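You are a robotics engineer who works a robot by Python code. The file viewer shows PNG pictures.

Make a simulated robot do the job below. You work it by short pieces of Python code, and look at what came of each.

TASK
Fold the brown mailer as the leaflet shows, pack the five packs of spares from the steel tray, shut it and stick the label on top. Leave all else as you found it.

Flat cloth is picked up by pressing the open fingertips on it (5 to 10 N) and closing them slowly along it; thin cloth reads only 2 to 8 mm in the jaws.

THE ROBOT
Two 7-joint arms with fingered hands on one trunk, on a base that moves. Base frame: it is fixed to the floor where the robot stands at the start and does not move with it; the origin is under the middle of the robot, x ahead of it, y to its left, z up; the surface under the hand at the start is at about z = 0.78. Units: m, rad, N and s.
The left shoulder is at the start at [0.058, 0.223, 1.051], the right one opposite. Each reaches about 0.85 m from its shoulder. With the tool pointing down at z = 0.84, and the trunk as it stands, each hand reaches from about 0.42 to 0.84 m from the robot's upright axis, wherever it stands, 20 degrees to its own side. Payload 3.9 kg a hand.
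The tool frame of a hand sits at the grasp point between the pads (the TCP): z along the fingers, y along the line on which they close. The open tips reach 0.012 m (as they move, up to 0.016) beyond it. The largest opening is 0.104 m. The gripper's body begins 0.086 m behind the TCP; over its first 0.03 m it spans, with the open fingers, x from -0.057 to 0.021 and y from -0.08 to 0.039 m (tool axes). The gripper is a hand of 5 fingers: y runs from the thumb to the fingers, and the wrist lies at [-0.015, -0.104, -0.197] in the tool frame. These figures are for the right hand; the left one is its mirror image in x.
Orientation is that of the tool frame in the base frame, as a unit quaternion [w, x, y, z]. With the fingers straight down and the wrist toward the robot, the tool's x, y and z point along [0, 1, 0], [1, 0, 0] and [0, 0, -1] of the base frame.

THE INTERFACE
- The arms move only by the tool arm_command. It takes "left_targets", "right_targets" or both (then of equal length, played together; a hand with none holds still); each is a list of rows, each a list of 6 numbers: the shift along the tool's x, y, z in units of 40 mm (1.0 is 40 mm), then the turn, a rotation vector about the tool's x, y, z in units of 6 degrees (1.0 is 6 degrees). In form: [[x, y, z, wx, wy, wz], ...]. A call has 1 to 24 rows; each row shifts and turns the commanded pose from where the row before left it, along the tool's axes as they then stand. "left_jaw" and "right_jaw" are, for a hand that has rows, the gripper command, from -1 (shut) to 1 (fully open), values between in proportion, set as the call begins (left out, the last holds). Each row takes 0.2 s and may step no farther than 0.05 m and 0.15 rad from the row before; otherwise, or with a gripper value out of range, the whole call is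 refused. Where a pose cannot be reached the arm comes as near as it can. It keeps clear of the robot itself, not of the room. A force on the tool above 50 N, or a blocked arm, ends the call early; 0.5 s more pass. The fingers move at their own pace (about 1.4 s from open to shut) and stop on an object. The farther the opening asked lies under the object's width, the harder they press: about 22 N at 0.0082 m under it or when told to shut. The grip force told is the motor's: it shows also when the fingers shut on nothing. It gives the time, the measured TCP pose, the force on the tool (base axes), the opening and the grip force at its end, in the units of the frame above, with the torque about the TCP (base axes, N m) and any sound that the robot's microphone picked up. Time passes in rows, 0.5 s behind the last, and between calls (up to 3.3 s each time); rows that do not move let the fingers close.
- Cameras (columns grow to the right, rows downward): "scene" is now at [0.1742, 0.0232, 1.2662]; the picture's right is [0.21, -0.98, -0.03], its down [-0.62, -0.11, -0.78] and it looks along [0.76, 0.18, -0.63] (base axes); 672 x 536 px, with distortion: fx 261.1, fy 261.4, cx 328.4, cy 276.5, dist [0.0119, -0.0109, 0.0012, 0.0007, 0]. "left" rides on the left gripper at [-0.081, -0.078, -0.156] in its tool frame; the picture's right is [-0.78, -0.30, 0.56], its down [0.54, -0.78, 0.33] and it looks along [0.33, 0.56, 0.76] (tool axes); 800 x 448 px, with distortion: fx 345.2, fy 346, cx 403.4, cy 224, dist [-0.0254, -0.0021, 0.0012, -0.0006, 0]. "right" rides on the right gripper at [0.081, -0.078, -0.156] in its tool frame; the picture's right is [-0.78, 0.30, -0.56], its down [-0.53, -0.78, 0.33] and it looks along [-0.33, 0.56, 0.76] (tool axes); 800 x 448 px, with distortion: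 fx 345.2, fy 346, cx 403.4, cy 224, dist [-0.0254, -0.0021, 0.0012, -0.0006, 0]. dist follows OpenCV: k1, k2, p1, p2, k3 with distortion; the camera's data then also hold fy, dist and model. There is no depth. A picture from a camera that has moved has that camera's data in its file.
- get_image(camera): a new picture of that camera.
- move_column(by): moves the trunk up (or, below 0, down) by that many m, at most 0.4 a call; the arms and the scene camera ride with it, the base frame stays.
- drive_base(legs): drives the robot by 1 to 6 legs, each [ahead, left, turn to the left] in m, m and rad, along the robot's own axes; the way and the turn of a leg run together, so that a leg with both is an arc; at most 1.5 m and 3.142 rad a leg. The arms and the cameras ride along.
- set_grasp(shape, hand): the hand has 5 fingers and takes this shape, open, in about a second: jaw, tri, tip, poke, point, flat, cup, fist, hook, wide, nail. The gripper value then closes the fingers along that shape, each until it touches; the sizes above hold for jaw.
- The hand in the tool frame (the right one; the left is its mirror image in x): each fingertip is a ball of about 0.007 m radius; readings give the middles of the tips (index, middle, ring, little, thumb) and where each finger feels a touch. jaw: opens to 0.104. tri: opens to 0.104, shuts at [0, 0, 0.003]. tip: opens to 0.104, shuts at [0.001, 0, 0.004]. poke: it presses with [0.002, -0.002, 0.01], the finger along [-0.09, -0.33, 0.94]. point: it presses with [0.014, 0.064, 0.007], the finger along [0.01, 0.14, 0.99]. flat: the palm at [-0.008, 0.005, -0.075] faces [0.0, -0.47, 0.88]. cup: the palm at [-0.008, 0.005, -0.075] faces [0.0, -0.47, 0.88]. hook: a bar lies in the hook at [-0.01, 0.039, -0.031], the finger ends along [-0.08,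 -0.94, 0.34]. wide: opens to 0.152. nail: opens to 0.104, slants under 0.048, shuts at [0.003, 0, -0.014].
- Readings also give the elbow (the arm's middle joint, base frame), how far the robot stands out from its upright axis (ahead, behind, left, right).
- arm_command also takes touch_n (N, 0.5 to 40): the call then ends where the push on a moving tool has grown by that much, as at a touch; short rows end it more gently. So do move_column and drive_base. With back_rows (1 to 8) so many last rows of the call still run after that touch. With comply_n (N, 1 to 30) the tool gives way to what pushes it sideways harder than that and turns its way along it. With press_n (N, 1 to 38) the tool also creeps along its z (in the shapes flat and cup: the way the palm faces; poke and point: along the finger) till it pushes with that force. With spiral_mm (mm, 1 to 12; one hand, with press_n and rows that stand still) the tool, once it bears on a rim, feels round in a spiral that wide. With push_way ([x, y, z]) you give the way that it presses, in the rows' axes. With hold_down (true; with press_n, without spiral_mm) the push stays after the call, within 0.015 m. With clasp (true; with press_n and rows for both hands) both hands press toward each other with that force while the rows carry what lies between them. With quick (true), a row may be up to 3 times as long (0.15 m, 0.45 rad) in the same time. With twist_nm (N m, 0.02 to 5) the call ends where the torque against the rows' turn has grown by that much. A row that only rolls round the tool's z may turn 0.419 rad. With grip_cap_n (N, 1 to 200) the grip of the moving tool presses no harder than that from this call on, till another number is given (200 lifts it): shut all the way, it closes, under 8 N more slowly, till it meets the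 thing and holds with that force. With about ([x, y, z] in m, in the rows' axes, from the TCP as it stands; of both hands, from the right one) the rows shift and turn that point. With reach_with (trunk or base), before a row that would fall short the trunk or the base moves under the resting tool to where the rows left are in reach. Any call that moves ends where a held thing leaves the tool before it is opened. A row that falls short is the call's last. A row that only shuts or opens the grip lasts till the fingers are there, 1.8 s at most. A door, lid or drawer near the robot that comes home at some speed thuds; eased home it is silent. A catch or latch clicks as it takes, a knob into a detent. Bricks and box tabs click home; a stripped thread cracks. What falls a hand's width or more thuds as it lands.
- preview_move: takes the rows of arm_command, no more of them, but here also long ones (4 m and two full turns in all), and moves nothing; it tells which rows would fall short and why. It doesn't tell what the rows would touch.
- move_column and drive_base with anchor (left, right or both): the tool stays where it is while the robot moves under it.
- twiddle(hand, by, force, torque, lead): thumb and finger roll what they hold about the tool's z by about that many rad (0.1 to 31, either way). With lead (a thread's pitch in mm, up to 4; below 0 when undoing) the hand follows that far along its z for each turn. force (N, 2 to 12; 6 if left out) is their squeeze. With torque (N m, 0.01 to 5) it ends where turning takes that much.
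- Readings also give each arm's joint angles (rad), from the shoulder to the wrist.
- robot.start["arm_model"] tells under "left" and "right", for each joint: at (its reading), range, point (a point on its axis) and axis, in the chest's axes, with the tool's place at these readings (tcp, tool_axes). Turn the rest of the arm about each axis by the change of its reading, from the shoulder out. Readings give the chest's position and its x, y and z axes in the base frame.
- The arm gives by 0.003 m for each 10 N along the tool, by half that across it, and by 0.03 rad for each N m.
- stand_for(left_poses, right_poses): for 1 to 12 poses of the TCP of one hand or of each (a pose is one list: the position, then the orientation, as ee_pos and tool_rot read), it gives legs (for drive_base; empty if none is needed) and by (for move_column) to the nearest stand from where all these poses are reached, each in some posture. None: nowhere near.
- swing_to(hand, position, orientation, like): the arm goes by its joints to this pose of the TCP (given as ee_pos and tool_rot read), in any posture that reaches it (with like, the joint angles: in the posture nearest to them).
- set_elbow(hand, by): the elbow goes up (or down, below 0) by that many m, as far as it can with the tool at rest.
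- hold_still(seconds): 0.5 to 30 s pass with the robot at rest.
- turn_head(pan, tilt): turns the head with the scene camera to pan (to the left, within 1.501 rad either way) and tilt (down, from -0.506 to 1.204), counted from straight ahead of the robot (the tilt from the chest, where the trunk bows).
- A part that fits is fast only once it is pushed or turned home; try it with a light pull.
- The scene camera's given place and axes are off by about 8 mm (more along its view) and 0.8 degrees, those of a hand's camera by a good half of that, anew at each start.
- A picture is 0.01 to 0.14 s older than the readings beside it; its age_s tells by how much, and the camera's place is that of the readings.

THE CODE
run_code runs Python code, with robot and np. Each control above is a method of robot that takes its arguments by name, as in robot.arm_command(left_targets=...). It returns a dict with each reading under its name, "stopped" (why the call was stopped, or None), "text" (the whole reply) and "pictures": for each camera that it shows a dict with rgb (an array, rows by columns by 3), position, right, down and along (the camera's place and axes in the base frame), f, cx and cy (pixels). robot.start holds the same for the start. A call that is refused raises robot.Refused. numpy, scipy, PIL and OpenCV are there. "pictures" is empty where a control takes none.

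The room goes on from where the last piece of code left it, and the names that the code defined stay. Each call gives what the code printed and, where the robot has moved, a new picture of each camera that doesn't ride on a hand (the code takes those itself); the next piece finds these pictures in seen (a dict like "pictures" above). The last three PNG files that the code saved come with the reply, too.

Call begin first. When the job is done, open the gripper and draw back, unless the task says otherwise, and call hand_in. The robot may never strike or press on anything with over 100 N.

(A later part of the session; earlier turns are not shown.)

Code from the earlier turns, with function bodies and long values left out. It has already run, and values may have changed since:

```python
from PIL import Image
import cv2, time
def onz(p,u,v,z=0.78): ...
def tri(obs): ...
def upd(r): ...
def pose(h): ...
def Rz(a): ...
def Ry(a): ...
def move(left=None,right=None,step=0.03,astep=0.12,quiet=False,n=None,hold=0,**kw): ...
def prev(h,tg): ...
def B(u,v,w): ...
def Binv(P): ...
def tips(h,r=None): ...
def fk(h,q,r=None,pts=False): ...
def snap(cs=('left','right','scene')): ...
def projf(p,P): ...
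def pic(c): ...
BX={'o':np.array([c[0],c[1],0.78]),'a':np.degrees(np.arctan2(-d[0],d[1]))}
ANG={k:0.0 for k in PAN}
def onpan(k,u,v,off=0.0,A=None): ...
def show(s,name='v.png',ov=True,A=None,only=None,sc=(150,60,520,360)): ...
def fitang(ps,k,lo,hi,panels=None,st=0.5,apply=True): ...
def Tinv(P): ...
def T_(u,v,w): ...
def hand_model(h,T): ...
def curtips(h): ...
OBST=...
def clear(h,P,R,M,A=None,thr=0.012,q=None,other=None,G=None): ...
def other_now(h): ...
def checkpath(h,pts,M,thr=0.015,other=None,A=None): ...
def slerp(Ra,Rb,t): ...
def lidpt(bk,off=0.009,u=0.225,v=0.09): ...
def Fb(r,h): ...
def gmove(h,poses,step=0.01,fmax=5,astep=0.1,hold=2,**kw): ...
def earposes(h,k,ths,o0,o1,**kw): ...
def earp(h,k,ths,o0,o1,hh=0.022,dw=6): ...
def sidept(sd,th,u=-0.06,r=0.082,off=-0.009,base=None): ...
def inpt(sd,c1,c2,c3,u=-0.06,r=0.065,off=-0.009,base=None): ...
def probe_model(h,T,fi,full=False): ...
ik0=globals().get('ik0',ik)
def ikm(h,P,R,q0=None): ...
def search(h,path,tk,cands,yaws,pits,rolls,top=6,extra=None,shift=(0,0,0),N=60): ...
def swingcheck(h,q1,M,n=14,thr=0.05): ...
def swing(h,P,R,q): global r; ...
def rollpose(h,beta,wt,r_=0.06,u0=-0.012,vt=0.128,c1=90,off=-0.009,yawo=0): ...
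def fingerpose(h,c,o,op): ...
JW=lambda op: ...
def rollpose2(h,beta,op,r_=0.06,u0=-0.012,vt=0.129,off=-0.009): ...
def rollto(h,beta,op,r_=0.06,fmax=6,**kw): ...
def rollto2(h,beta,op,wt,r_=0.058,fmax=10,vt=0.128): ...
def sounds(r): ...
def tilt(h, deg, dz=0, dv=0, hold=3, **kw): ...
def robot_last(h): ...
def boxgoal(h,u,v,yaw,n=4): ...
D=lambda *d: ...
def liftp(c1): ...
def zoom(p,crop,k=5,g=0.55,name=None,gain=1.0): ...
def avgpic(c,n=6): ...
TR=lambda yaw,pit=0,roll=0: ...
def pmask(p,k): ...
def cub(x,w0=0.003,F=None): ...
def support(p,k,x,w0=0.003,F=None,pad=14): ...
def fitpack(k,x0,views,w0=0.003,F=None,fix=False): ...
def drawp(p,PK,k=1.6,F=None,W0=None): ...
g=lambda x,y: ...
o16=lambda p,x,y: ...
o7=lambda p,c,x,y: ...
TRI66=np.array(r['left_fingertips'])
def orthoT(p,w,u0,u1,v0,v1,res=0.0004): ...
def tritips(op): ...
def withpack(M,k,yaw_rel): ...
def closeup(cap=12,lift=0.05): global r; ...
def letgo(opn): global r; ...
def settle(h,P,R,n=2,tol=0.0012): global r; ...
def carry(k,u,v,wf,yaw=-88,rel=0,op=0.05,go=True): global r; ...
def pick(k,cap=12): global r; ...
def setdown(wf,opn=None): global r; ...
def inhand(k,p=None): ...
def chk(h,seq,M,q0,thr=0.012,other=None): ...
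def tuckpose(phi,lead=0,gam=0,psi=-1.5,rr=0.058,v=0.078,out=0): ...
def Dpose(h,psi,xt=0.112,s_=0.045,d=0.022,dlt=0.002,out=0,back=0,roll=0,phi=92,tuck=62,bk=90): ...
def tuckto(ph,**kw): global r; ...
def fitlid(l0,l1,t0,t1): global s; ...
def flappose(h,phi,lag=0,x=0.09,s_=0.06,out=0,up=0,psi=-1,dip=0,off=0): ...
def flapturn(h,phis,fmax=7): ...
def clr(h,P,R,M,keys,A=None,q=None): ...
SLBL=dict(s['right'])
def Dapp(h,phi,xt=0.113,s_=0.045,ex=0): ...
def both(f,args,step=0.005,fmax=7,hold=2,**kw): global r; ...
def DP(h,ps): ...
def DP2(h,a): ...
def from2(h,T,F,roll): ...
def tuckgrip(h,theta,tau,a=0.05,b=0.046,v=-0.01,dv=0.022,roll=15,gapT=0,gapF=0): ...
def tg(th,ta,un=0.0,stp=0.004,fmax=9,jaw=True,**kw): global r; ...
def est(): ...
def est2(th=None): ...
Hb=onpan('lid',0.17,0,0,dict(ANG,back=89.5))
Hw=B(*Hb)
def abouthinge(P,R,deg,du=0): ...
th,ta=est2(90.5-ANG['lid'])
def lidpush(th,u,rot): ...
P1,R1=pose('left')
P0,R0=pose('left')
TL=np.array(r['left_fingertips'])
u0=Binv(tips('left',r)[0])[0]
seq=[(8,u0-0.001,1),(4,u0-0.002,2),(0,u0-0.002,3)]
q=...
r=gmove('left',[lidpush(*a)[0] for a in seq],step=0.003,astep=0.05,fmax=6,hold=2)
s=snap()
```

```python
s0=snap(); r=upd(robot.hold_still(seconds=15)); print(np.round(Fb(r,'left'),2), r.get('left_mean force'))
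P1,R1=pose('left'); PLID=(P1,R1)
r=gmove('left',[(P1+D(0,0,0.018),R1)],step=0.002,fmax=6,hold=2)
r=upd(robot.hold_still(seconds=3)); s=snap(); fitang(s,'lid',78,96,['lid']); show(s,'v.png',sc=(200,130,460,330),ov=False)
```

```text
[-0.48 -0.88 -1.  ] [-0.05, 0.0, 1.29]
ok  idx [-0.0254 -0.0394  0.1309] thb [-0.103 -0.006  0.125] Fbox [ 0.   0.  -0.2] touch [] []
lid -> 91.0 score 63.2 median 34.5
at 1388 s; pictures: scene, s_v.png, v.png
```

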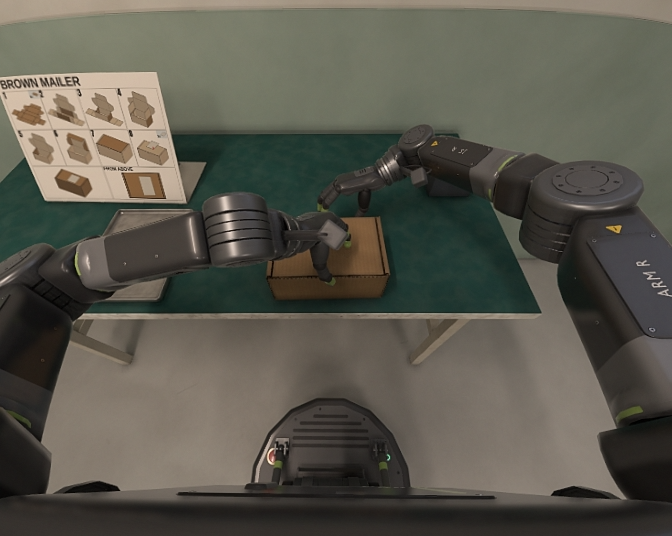

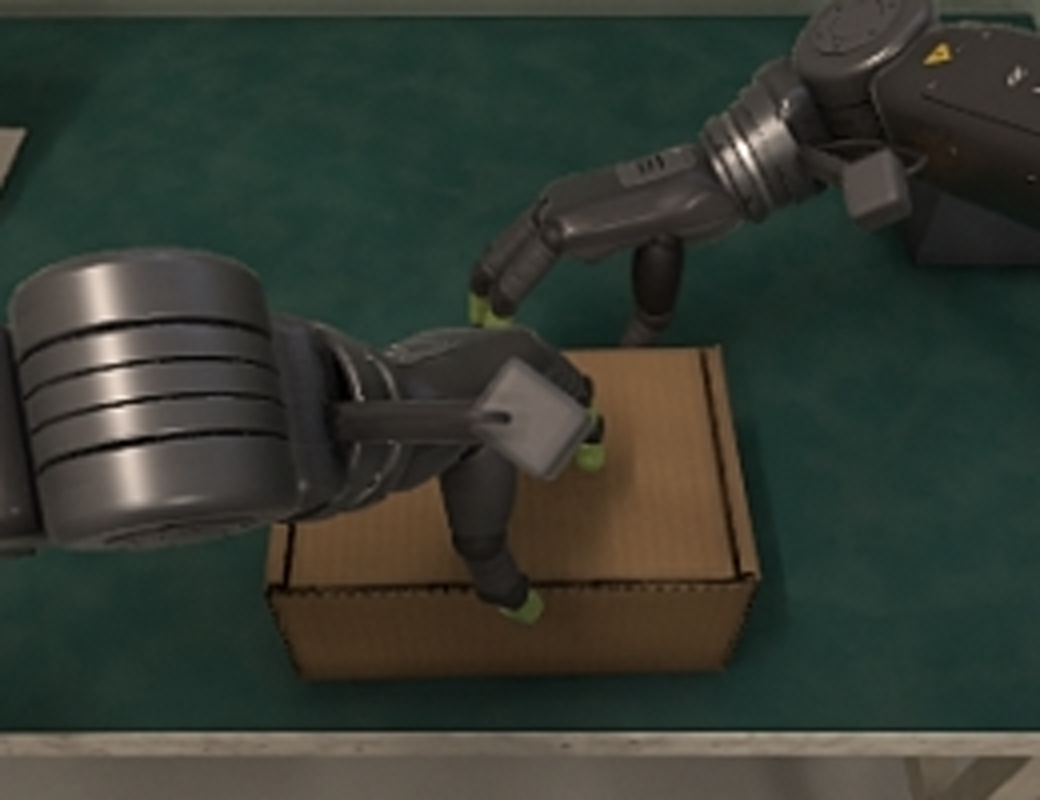

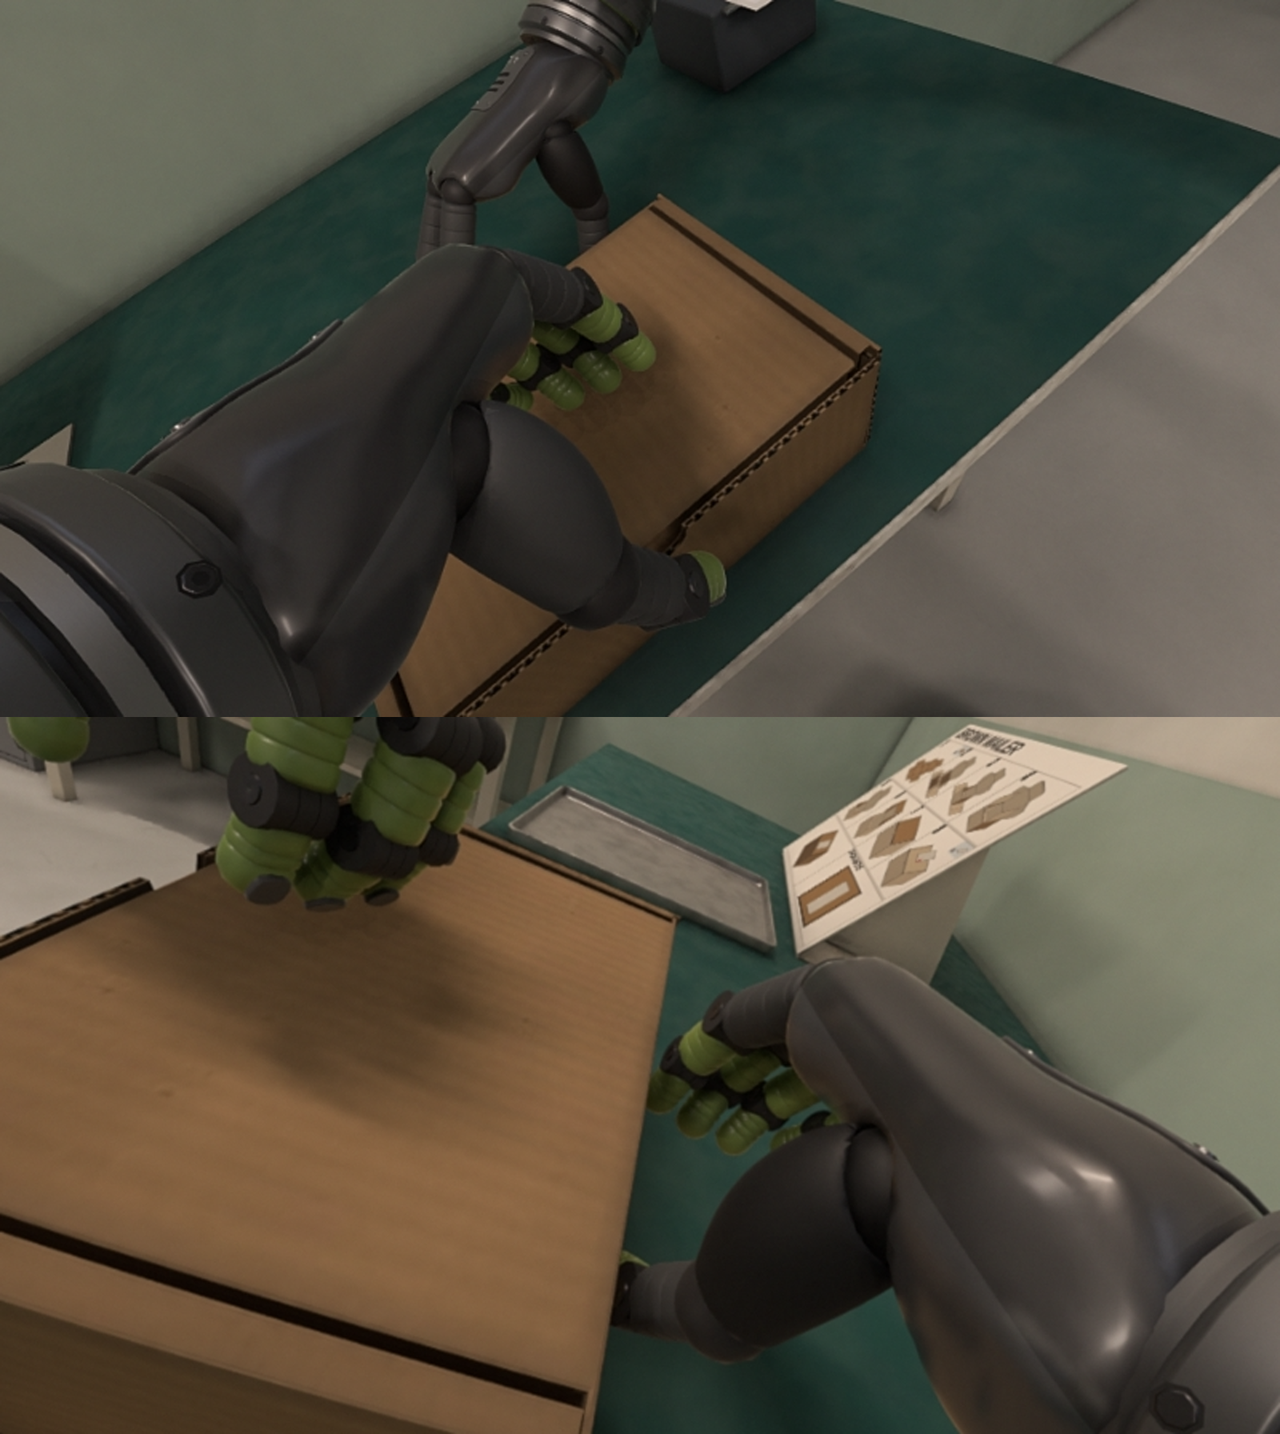

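```python
P0,R0=pose('right')
r=move(right=[(P0+D(0.012,-0.01,0.02),R0),(P0+D(0.005,-0.06,0.09),R0),(B(0.03,-0.2,0.2),R0)],step=0.015,quiet=True); print(r['stopped'])
P0,R0=pose('left')
r=move(left=[(P0+D(0,0.0,0.04),R0)],step=0.015,quiet=True)
print(OBST)
# left camera towards the leaflet
def campose(h,C,look,up=(0,0,1)):
    sv=1 if h=='right' else -1
    Rt=np.array([[-0.78,0.30*sv,-0.56*sv],[-0.53*sv,-0.78,0.33],[-0.33*sv,0.56,0.76]]).T
    U,_,Vt=np.linalg.svd(Rt); Rt=U@Vt
    z=look-C; z/=np.linalg.norm(z); x=np.cross(z,up); x/=np.linalg.norm(x); y=np.cross(z,x)
    R=np.column_stack([x,y,z])@Rt.T; return C-R@np.array([0.081*sv,-0.078,-0.156]),R
P0,R0=pose('left')
tgt=(T_(0.16,0.40,0.17),TR(0,-55,0)); _=prev('left',[(T_(0.08,0.2,0.2),slerp(R0,tgt[1],0.5)),tgt])
checkpath('left',[(T_(0.08,0.2,0.2),slerp(R0,tgt[1],0.5)),tgt],hand_model('left',curtips('left')),thr=0.02)
p=dict(s['left']); 
for nm,(Pq,Rq) in (('t',tgt),):
    Pc,Rc=pose('left'); dR=Rq@Rc.T
    p2=dict(pic('left')); p2['position']=Pq+dR@(np.array(p2['position'])-Pc)
    for k in('right','down','along'): p2[k]=dR@np.array(p2[k])
    print(projf(p2,np.array([T_(0.34,0.46,0.05),T_(0.36,0.46,0.13),T_(0.34,0.55,0.05)])))
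```

```text
None
{'dispenser': ((0.365, 0.476), (-0.405, -0.285), (0, 0.075)), 'label': ((0.334, 0.45), (-0.385, -0.306), (0.073, 0.077)), 'tray': ((0.024, 0.304), (0.373, 0.582), (0, 0.001)), 'table': ((0, 0.7), (-0.47, 1.2), (-0.03, 0.0007)), 'wall': ((0.7, 0.9), (-2, 2), (-1, 2)), 'leaflet0': ((0.325, 0.53), (0.41, 0.92), (0.0, 0.055)), 'leaflet1': ((0.34900000000000003, 0.53), (0.41, 0.92), (0.045, 0.09999999999999999)), 'leaflet2': ((0.373, 0.53), (0.41, 0.92), (0.09, 0.14500000000000002)), 'leaflet3': ((0.397, 0.53), (0.41, 0.92), (0.135, 0.19)), 'leaflet4': ((0.42100000000000004, 0.53), (0.41, 0.92), (0.18, 0.235)), 'leaflet5': ((0.445, 0.53), (0.41, 0.92), (0.22499999999999998, 0.28))}
left hand would fall short: row 1 (row 1: joint 4 at its end (1 is at the shoulder); short by 0.055 m and 0.14 rad; another posture of the arm reaches the last pose; with reach_with the robot looks for a place from which the rows are in reach)
left fingertips at the last pose, as now bent (base frame): [[0.565, 0.623, 0.98], [0.568, 0.64, 0.98], [0.568, 0.656, 0.982], [0.561, 0.673, 0.991], [0.517, 0.637, 0.911]]
  8 [-0.035  0.144  0.193] IK! 0.004 0.02 [ 1.1  1.1 -0.9  2.5  0.7 -1.2  1.2] 
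  9 [-0.031  0.161  0.195] IK! 0.006 0.02 [ 0.9  1.2 -0.8  2.5  0.6 -1.1  1.2] 
  10 [-0.028  0.179  0.198] IK! 0.007 0.03 [ 0.8  1.2 -0.7  2.5  0.6 -1.1  1.1] 
  11 [-0.025  0.197  0.2  ] IK! 0.007 0.03 [ 0.7  1.3 -0.6  2.5  0.6 -1.   1.1] 
  12 [-0.017  0.215  0.197] IK! 0.004 0.01 [ 0.6  1.3 -0.5  2.5  0.5 -0.9  1.2] 
path checked, 5 remarks; end q [ 0.25  1.57 -0.67  2.07 -0.89 -0.72  2.32]
(array([[469.84798311, 342.61299533],
       [433.03886768, 276.7635416 ],
       [406.40321838, 373.84479615]]), array([ True,  True,  True]))
at 1394 s; pictures: scene
```

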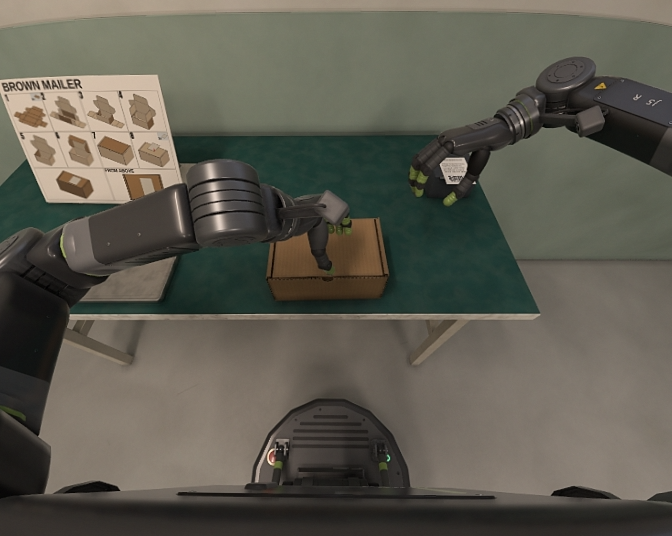

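```python
pl0=dict(pic('left')); Pc,Rc=pose('left')
def virt(p0,Pc,Rc,Pq,Rq):
    dR=Rq@Rc.T; p2=dict(p0); p2['position']=Pq+dR@(np.array(p0['position'])-Pc)
    for k in('right','down','along'): p2[k]=dR@np.array(p0[k])
    return p2
Ml=hand_model('left',curtips('left')); res=[]
pts=np.array([T_(0.345,0.50,0.045),T_(0.38,0.465,0.12)])
for u in (0.2,0.24,0.27):
  for v in (0.45,0.52,0.58):
    for w in (0.08,0.13):
      for yaw in (15,30,45):
        for pit in (-45,-60):
            Pq,Rq=T_(u,v,w),TR(yaw,pit,0); p2=virt(pl0,Pc,Rc,Pq,Rq); uv,ok=projf(p2,pts)
            if ok.all() and (uv[:,0]>500).all() and (uv[:,0]<720).all() and (uv[:,1]>70).all() and (uv[:,1]<370).all() and not clear('left',Pq,Rq,Ml,thr=0.02):
                res.append((np.linalg.norm(pts[0]-p2['position']),u,v,w,yaw,pit,uv.round()))
res.sort(key=lambda x:x[0])
for x in res[:8]:
    q,e1,e2=ik0('left',T_(*x[1:4]),TR(x[4],x[5],0),np.array(r['left_joint angles'])); print(round(x[0],3),x[1:6],x[6].ravel(),q.round(2),round(e1,4))
```

```text
0.225 (0.27, 0.58, 0.13, 30, -60) [676. 312. 674. 137.] [ 0.7   1.13 -0.87  1.37 -0.79 -0.77  2.1 ] 0.0
0.237 (0.27, 0.52, 0.13, 45, -60) [597. 335. 604. 178.] [ 1.12  1.03 -1.44  1.48 -0.48 -1.33  1.97] 0.0
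0.241 (0.27, 0.58, 0.13, 30, -45) [651. 285. 661. 121.] [ 0.97  1.23 -1.12  1.43 -0.24 -0.69  1.76] 0.0
0.249 (0.27, 0.58, 0.13, 15, -60) [640. 304. 626. 159.] [0.36 0.76 0.1  1.28 0.13 0.01 0.57] 0.0
0.251 (0.24, 0.58, 0.13, 30, -60) [684. 284. 682. 127.] [ 0.76  1.26 -1.07  1.49 -0.75 -0.88  2.2 ] 0.0
0.251 (0.27, 0.52, 0.13, 45, -45) [579. 304. 593. 163.] [ 1.13  1.07 -1.29  1.54 -0.16 -1.23  1.73] 0.0
0.252 (0.27, 0.52, 0.13, 30, -60) [573. 333. 573. 192.] [ 1.03  1.16 -1.37  1.52 -0.65 -1.03  2.12] 0.0
0.256 (0.24, 0.52, 0.13, 45, -60) [623. 306. 630. 158.] [ 1.07  1.1  -1.42  1.6  -0.49 -1.38  1.97] 0.0
at 1394 s; pictures: none, as the robot has not moved
```

```python
tgt=(T_(0.24,0.53,0.14),TR(32,-50,0)); P0,R0=pose('left')
wv=[(T_(0.13,0.1,0.2),R0),(T_(0.19,0.3,0.2),slerp(R0,tgt[1],0.5)),tgt]
checkpath('left',wv,Ml,thr=0.02); rr=prev('left',wv)
if 'every row' in rr['text']:
    r=move(left=wv,step=0.025,hold=2,quiet=True); print(r['stopped'])
    r=upd(robot.hold_still(seconds=0.5))
    pL=dict(pic('left')); Image.fromarray(cv2.resize(pL['rgb'],None,fx=2,fy=2,interpolation=cv2.INTER_CUBIC)).save('a.png')
```

```text
path checked, 0 remarks; end q [ 0.8   1.25 -0.99  1.68 -0.36 -0.95  1.8 ]
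every row is in reach
left fingertips at the last pose, as now bent (base frame): [[0.67, 0.755, 0.946], [0.663, 0.77, 0.946], [0.654, 0.784, 0.949], [0.64, 0.794, 0.959], [0.616, 0.739, 0.882]]
None
at 1402 s; pictures: scene, a.png
```

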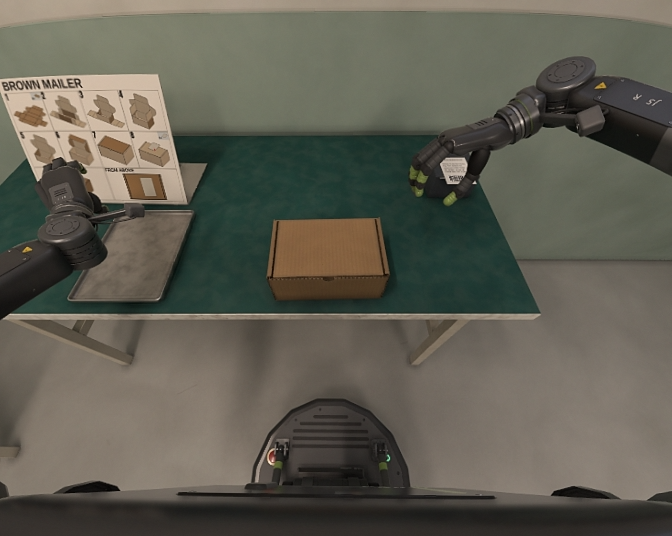

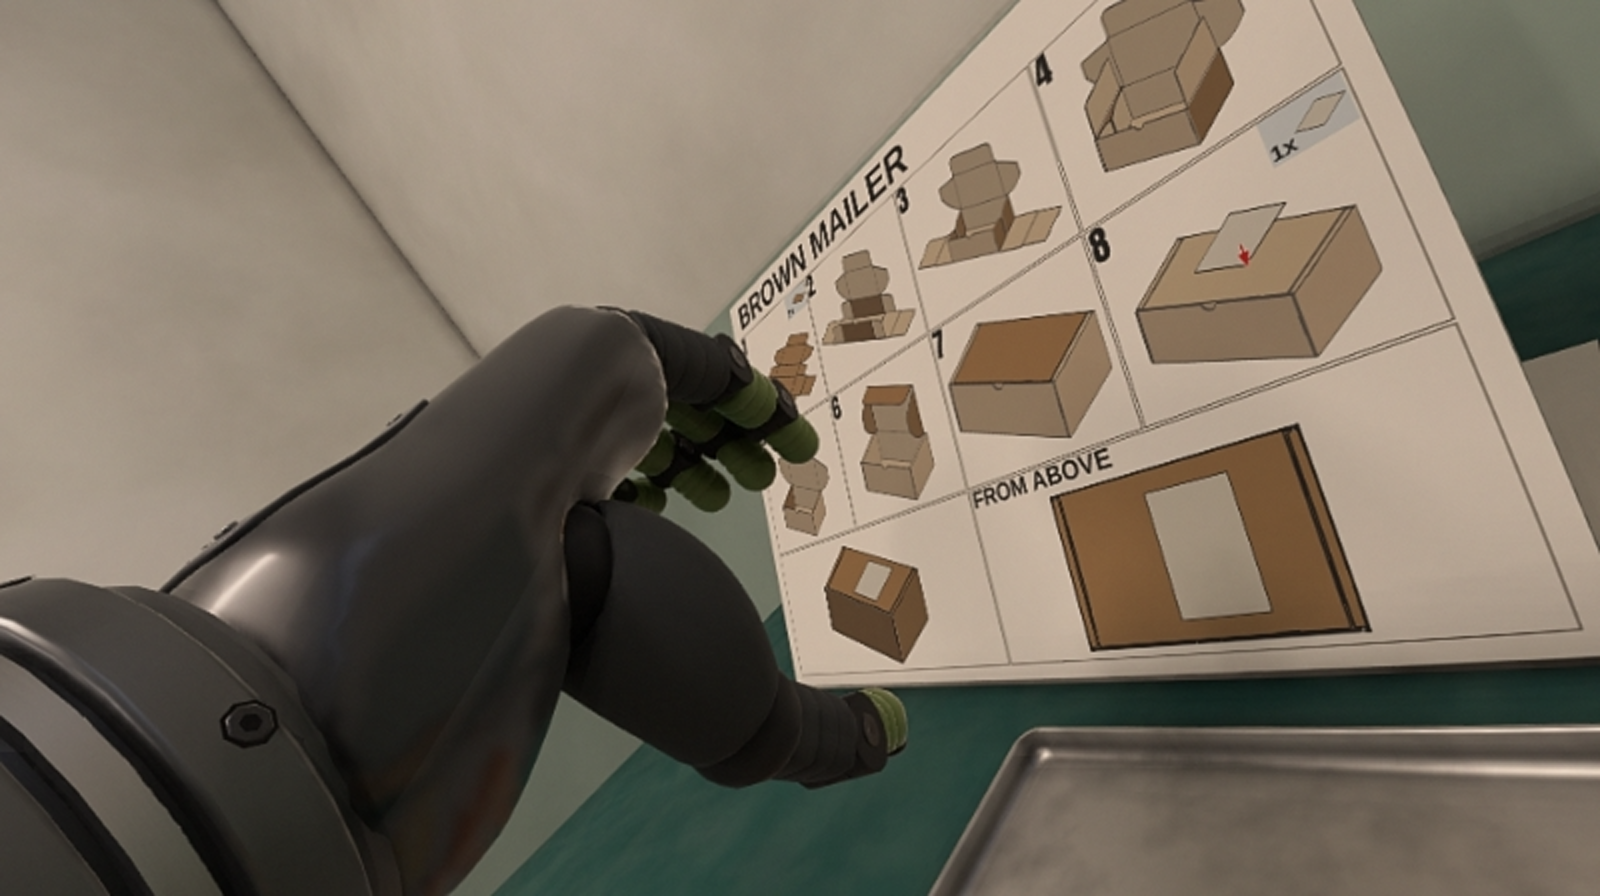

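```python
K=np.array([[pL['f'],0,pL['cx']],[0,pL['fy'],pL['cy']],[0,0,1]]); dist=np.array(pL['dist'],float)
und=cv2.undistort(pL['rgb'],K,dist)
def U(pts): return cv2.undistortPoints(((np.array(pts,'f4')+0.5)/2-0.5).reshape(-1,1,2),K,dist,P=K).reshape(-1,2)
src=U([(1051,496),(1299,425),(1370,631),(1091,651)]); k=3000
dst=np.array([(0,0),(0.237,0),(0.237,0.155),(0,0.155)],'f4')*k+np.array([500,700],'f4')
Hm=cv2.getPerspectiveTransform(src.astype('f4'),dst.astype('f4'))
Image.fromarray(cv2.warpPerspective(und,Hm,(1700,1300),flags=cv2.INTER_CUBIC)).save('a.png')
lab=cv2.perspectiveTransform(U([(1144,493),(1226,471),(1272,610),(1184,620)]).reshape(-1,1,2),Hm).reshape(-1,2)
print(((lab-[500,700])/k-[0.1185,0.0775]).round(4))
zoom(pL,(400,30,720,340),5,0.9,'b.png');
```

```text
[[-0.0197 -0.0571]
 [ 0.0557 -0.0578]
 [ 0.0571  0.0561]
 [-0.0167  0.057 ]]
at 1402 s; pictures: a.png, b.png
```

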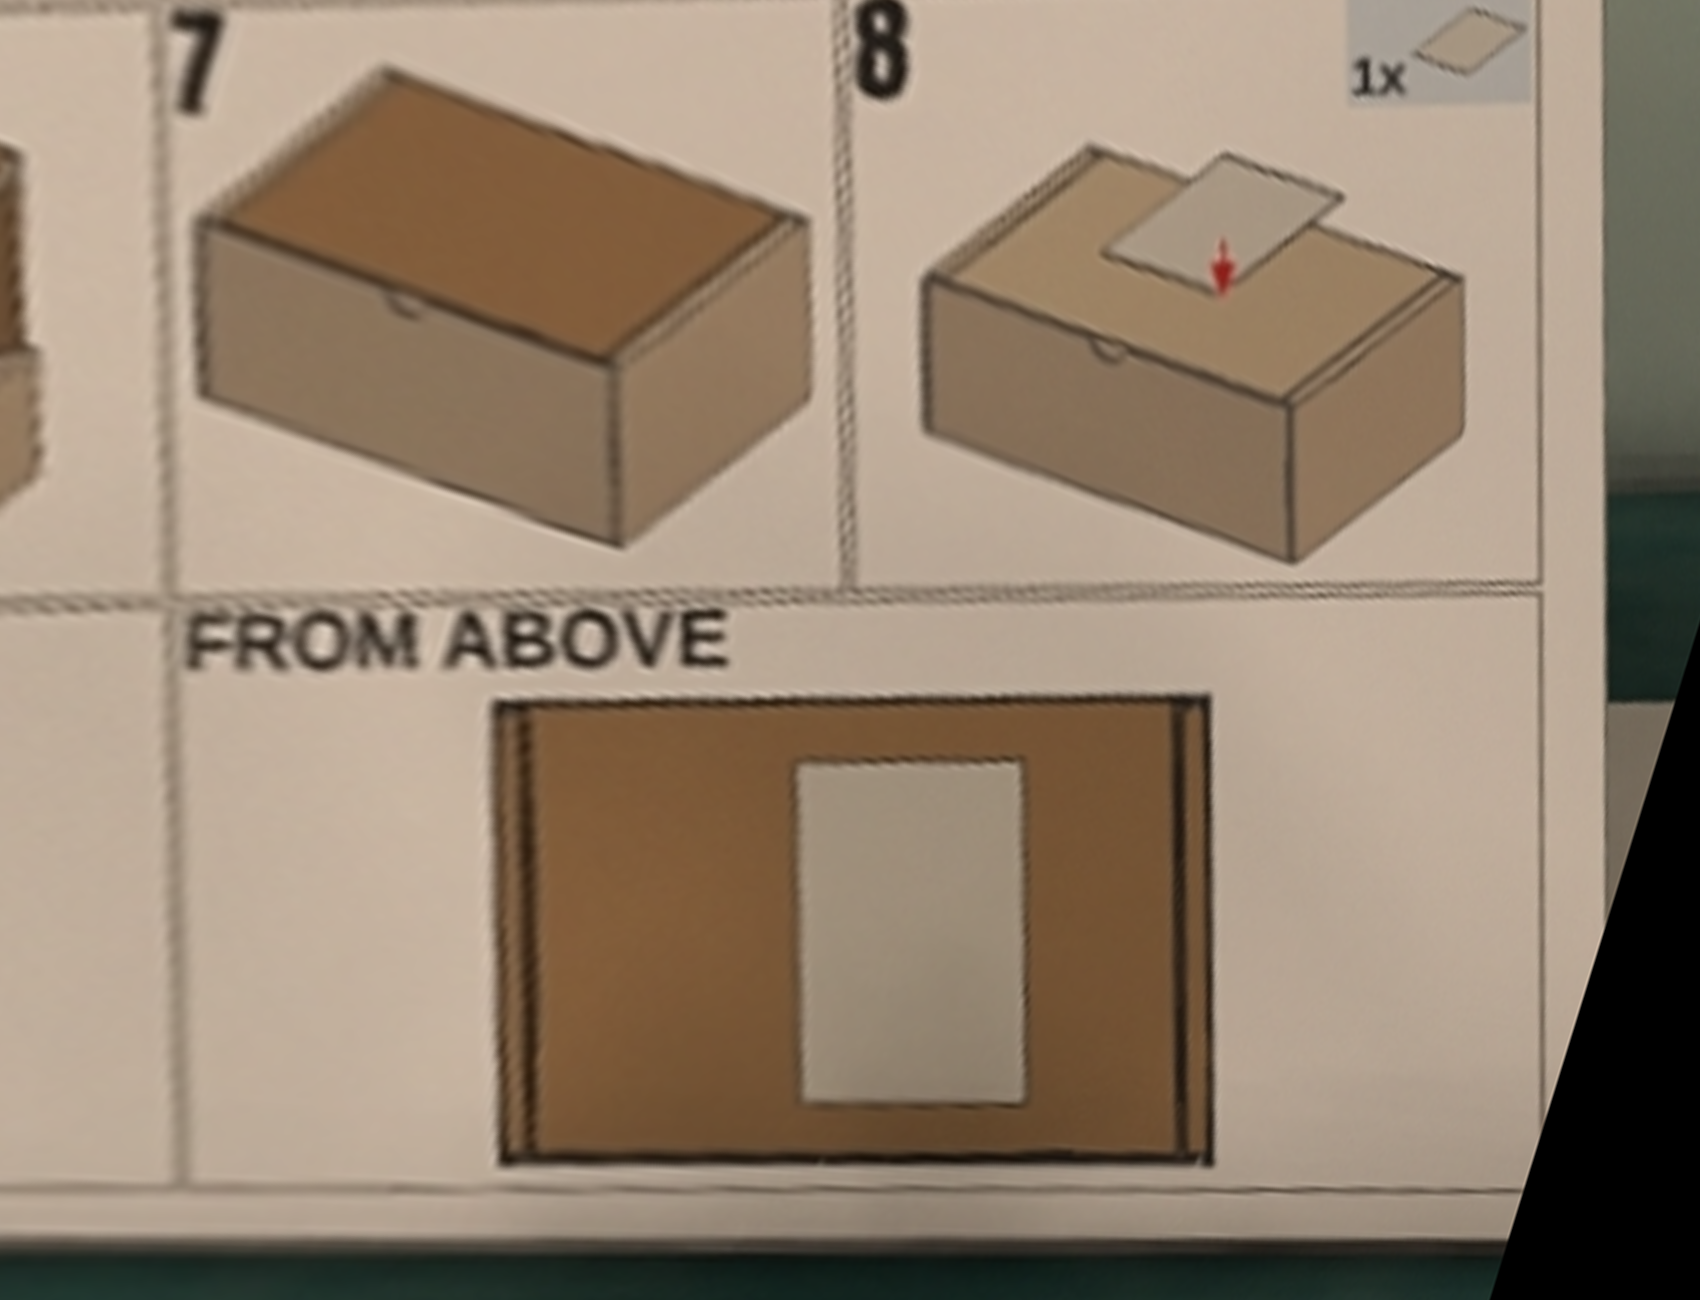

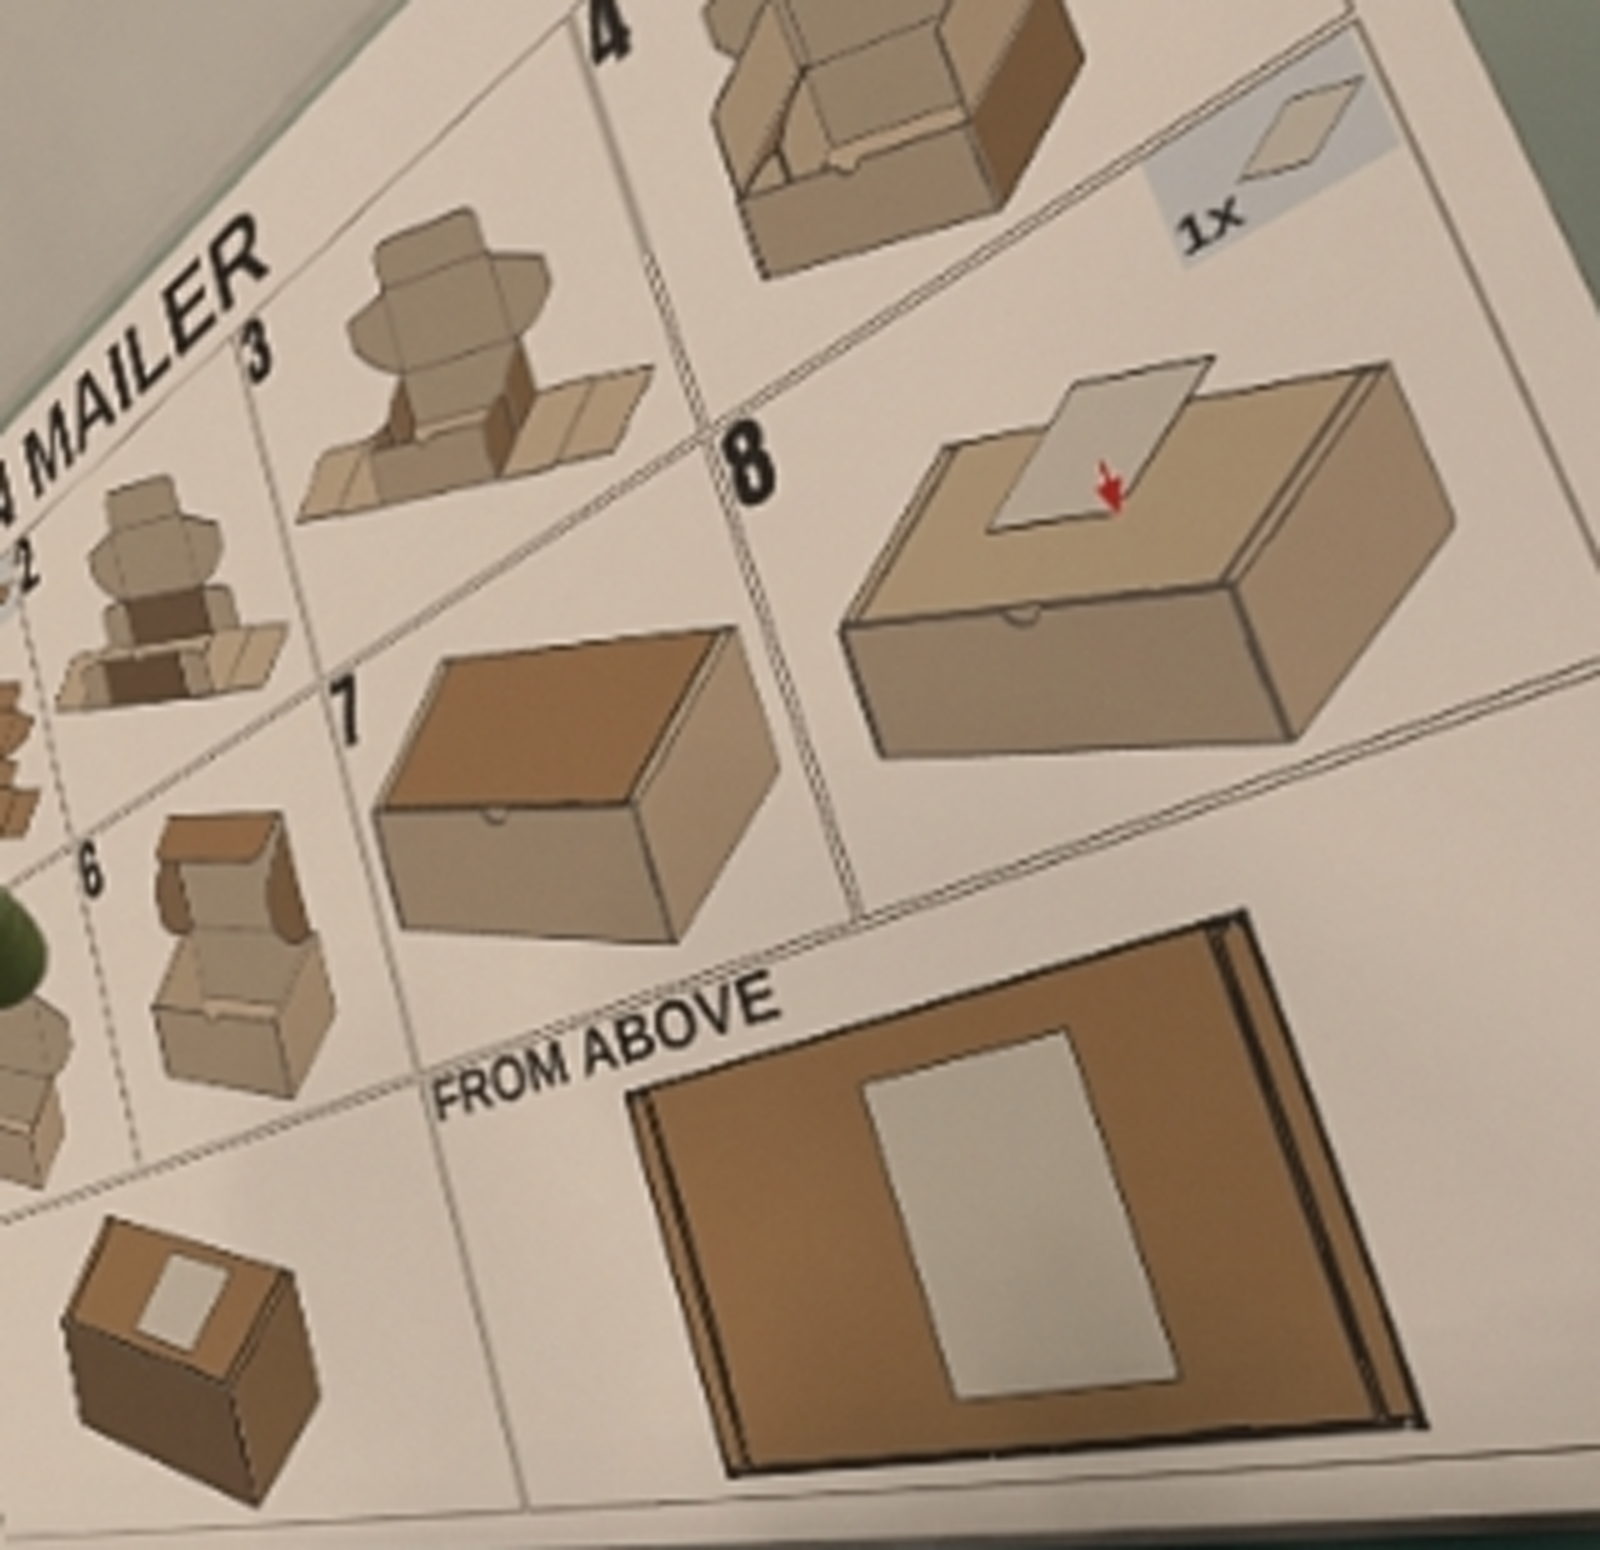

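```python
pR=dict(pic('right')); pS=dict(pic('scene'))
def hr0(p,x,y): return (p,(x+.5)/1.6-.5,(y-717+.5)/1.6-.5)
A_={'nl':(960,1009),'nr':(1142,941),'fr':(1068,814),'fl':(931,882)}
for k,(x,y) in A_.items():
    o=hr0(SLBL,x,y); print(k,Tinv(onz(*o,z=T_(0,0,0.075)[2])).round(4))
print(TRI66, T_(0,0,0), BX['o'])
Mt=hand_model('right',tritips(0.035))
Rg=TR(0,-60,0); Pg=T_(0.348,-0.345,0.075)
q0=np.array(r['right_joint angles'])
for sd in ([0.8,1.25,-0.99,1.68,-0.36,-0.95,1.8],[0.5,0.7,-0.5,1.5,-0.15,0.3,1.5]):
    q,e1,e2=ik0('right',Pg,Rg,np.array(sd)); print(q.round(2),e1,clear('right',Pg,Rg,Mt,q=q,thr=0.025),Tinv(fk('right',q,pts=True)[2][3]).round(2))
P0,R0=pose('right'); print(Tinv(P0).round(3),q0)
wv=[(T_(0.17,-0.27,0.2),slerp(R0,Rg,0.4)),(T_(0.22,-0.33,0.18),Rg),(T_(0.275,-0.345,0.10),Rg)]
checkpath('right',wv,Mt,thr=0.025); _=prev('right',wv+[(Pg,Rg)])
```

```text
nl [ 0.336  -0.3051  0.075 ]
nr [ 0.3368 -0.3818  0.075 ]
fr [ 0.4518 -0.3812  0.075 ]
fl [ 0.4535 -0.3046  0.075 ]
[[-0.0088  0.0399  0.0036]
 [ 0.0088  0.0403  0.0041]
 [ 0.0255 -0.0071 -0.0548]
 [ 0.0356 -0.0084 -0.0613]
 [ 0.0004 -0.041   0.003 ]] [0.31652708 0.26488547 0.78      ] [0.42645075 0.2496617  0.78      ]
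[ 0.93  0.83 -1.21  1.27 -1.19 -0.61  2.4 ] 1.1278967577513048e-05 middle3/label:10 middle3/dispenser:12 [-0.14 -0.46  0.19]
[ 0.51  0.38 -0.11  1.27 -0.62  0.02  1.  ] 4.387618655205844e-06 middle3/label:10 middle3/dispenser:12 [-0.18 -0.35  0.07]
[ 0.147 -0.192  0.199] [ 1.84   0.764 -1.904  1.162 -0.332  1.393  1.862]
path checked, 0 remarks; end q [ 0.61  0.97 -0.87  1.65 -1.05 -0.6   2.1 ]
every row is in reach
right fingertips at the last pose, as now bent (base frame): [[0.621, -0.132, 0.882], [0.619, -0.149, 0.881], [0.614, -0.164, 0.884], [0.601, -0.178, 0.891], [0.588, -0.133, 0.825]]
at 1402 s; pictures: scene
```

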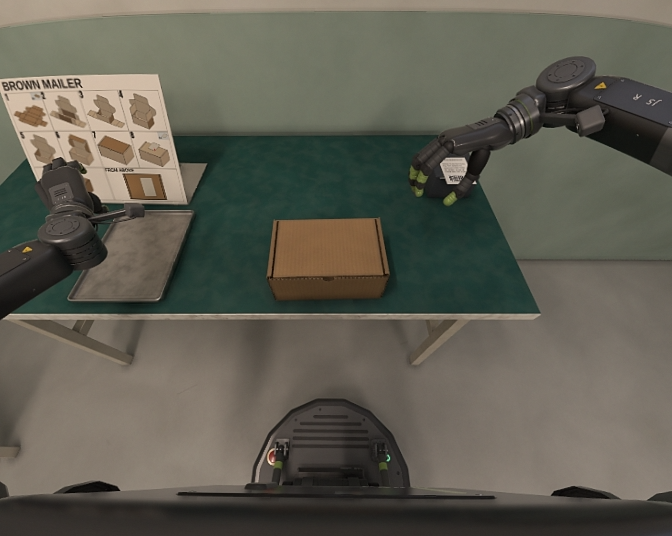

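```python
r=upd(robot.set_grasp(shape='tri',hand='right'))
r=move(right=wv,right_jaw=JW(0.035),step=0.02,astep=0.1,hold=1,quiet=True); print(r['stopped'],settle('right',*wv[-1]),r['right_joint angles'],r['right_opening'],r['right_fingertips'])
pR=dict(pic('right')); pS=dict(pic('scene'))
Image.fromarray(cv2.resize(pR['rgb'],None,fx=2,fy=2,interpolation=cv2.INTER_CUBIC)).save('a.png'); zoom(pS,(410,135,510,225),12,0.9,'b.png');
```

```text
None [-0.0015  0.0008  0.0001] [0.286, 0.545, -0.131, 1.653, -0.557, -0.166, 1.108] 0.0325 [[0.0082, 0.0237, 0.0036], [-0.009, 0.0239, 0.0028], [-0.0248, -0.0074, -0.056], [-0.037, -0.0087, -0.0626], [-0.0001, -0.025, 0.0025]]
at 1412 s; pictures: scene, a.png, b.png
```

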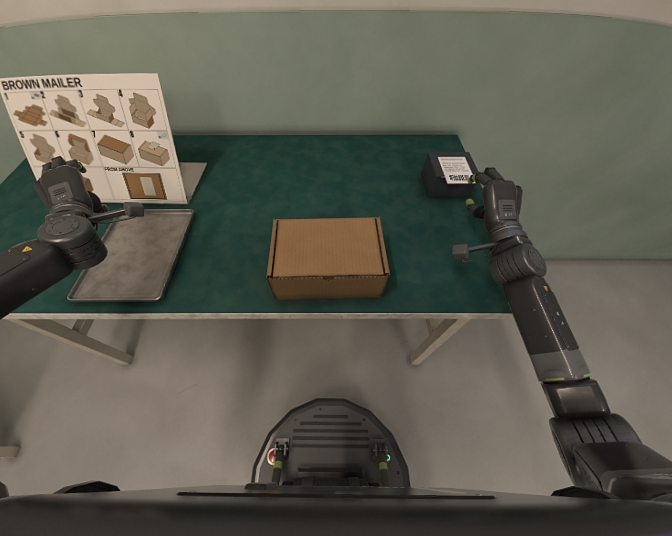

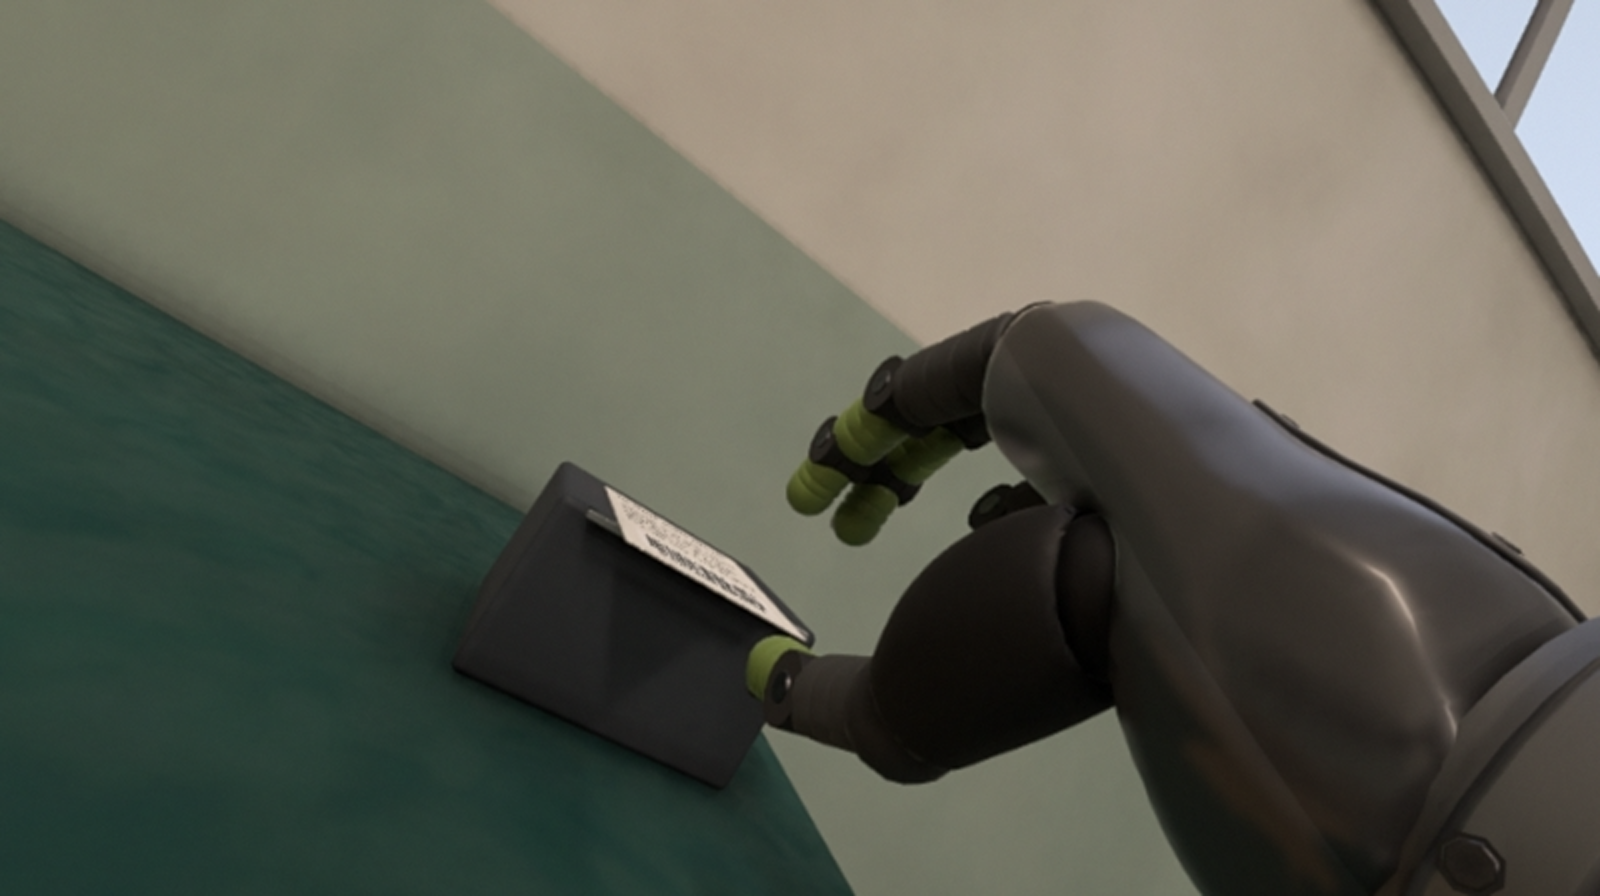

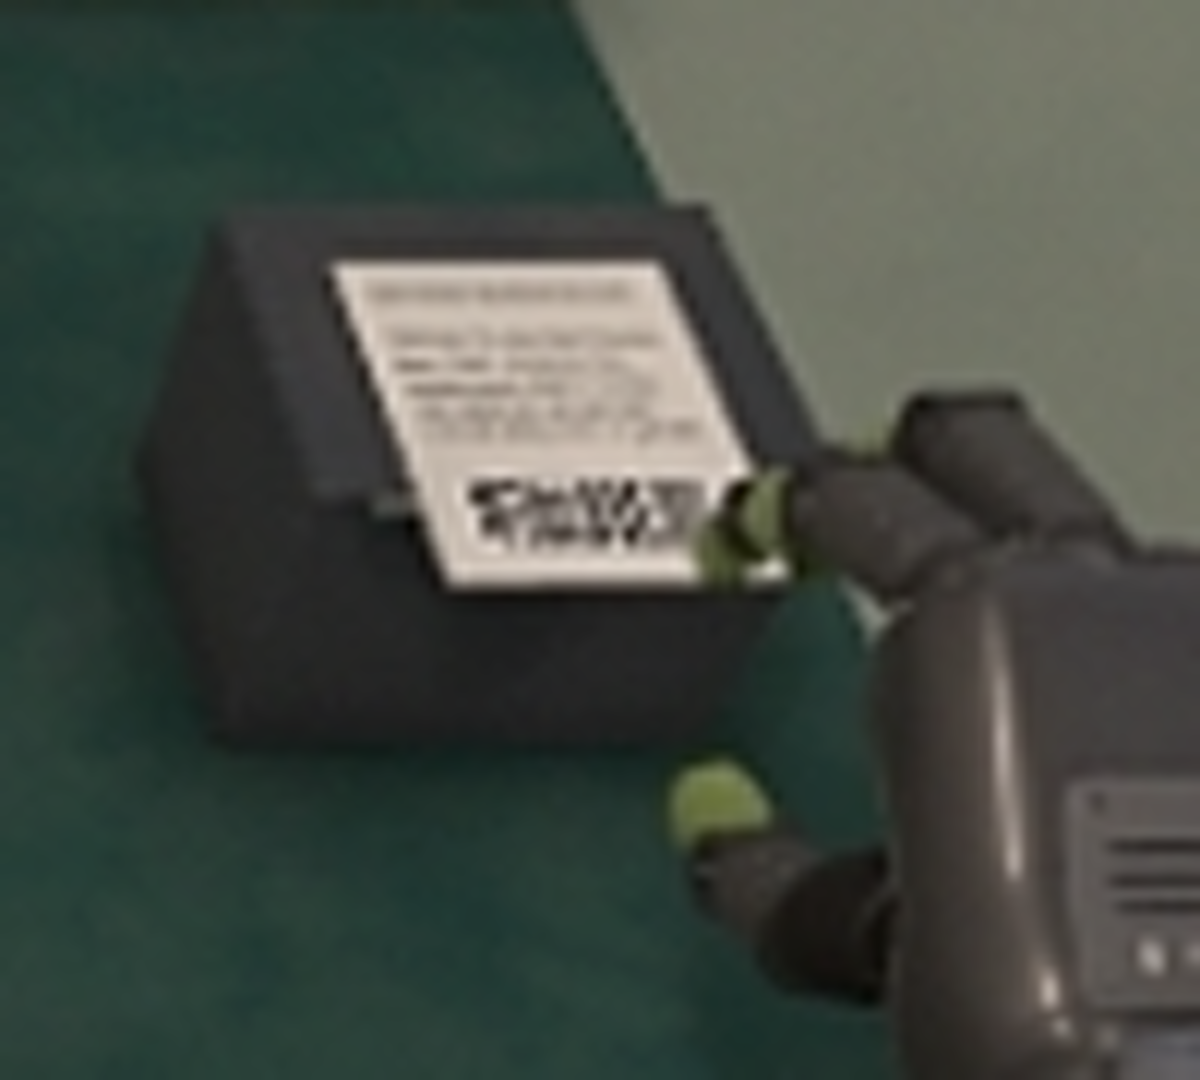

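```python
def z2(p,x,y,k,c=(0,0)): return (p,c[0]+(x+.5)/k-.5,c[1]+(y+.5)/k-.5)
Rv={'nl':(623,538),'nr':(807,642),'fl':(605,486),'fr':(741,564)}
Sv={'nl':(447,589),'nr':(798,586),'fl':(328,261),'fr':(660,261)}
LC={}
for k in Rv:
    X,e=tri([hr0(SLBL,*A_[k]),z2(pR,*Rv[k],2),z2(pS,*Sv[k],12,(410,135))]); LC[k]=X; print(k,Tinv(X).round(4),np.round(e,4))
X,e=tri([hr0(SLBL,932,985),z2(pR,588,516,2),z2(pS,378,516,12,(410,135))]); print('lip',Tinv(X).round(4),np.round(e,4))
zoom(pR,(260,210,440,350),8,0.7,'a.png');
```

```text
nl [ 0.3332 -0.3063  0.0761] [0.0015 0.0008 0.0011]
nr [ 0.3336 -0.3822  0.0764] [0.0015 0.0011 0.001 ]
fl [ 0.4502 -0.3063  0.076 ] [0.0016 0.0018 0.0008]
fr [ 0.4453 -0.3829  0.0782] [0.0023 0.0035 0.0013]
lip [ 0.359  -0.2963  0.0744] [0.0029 0.0019 0.0013]
at 1412 s; pictures: a.png
```

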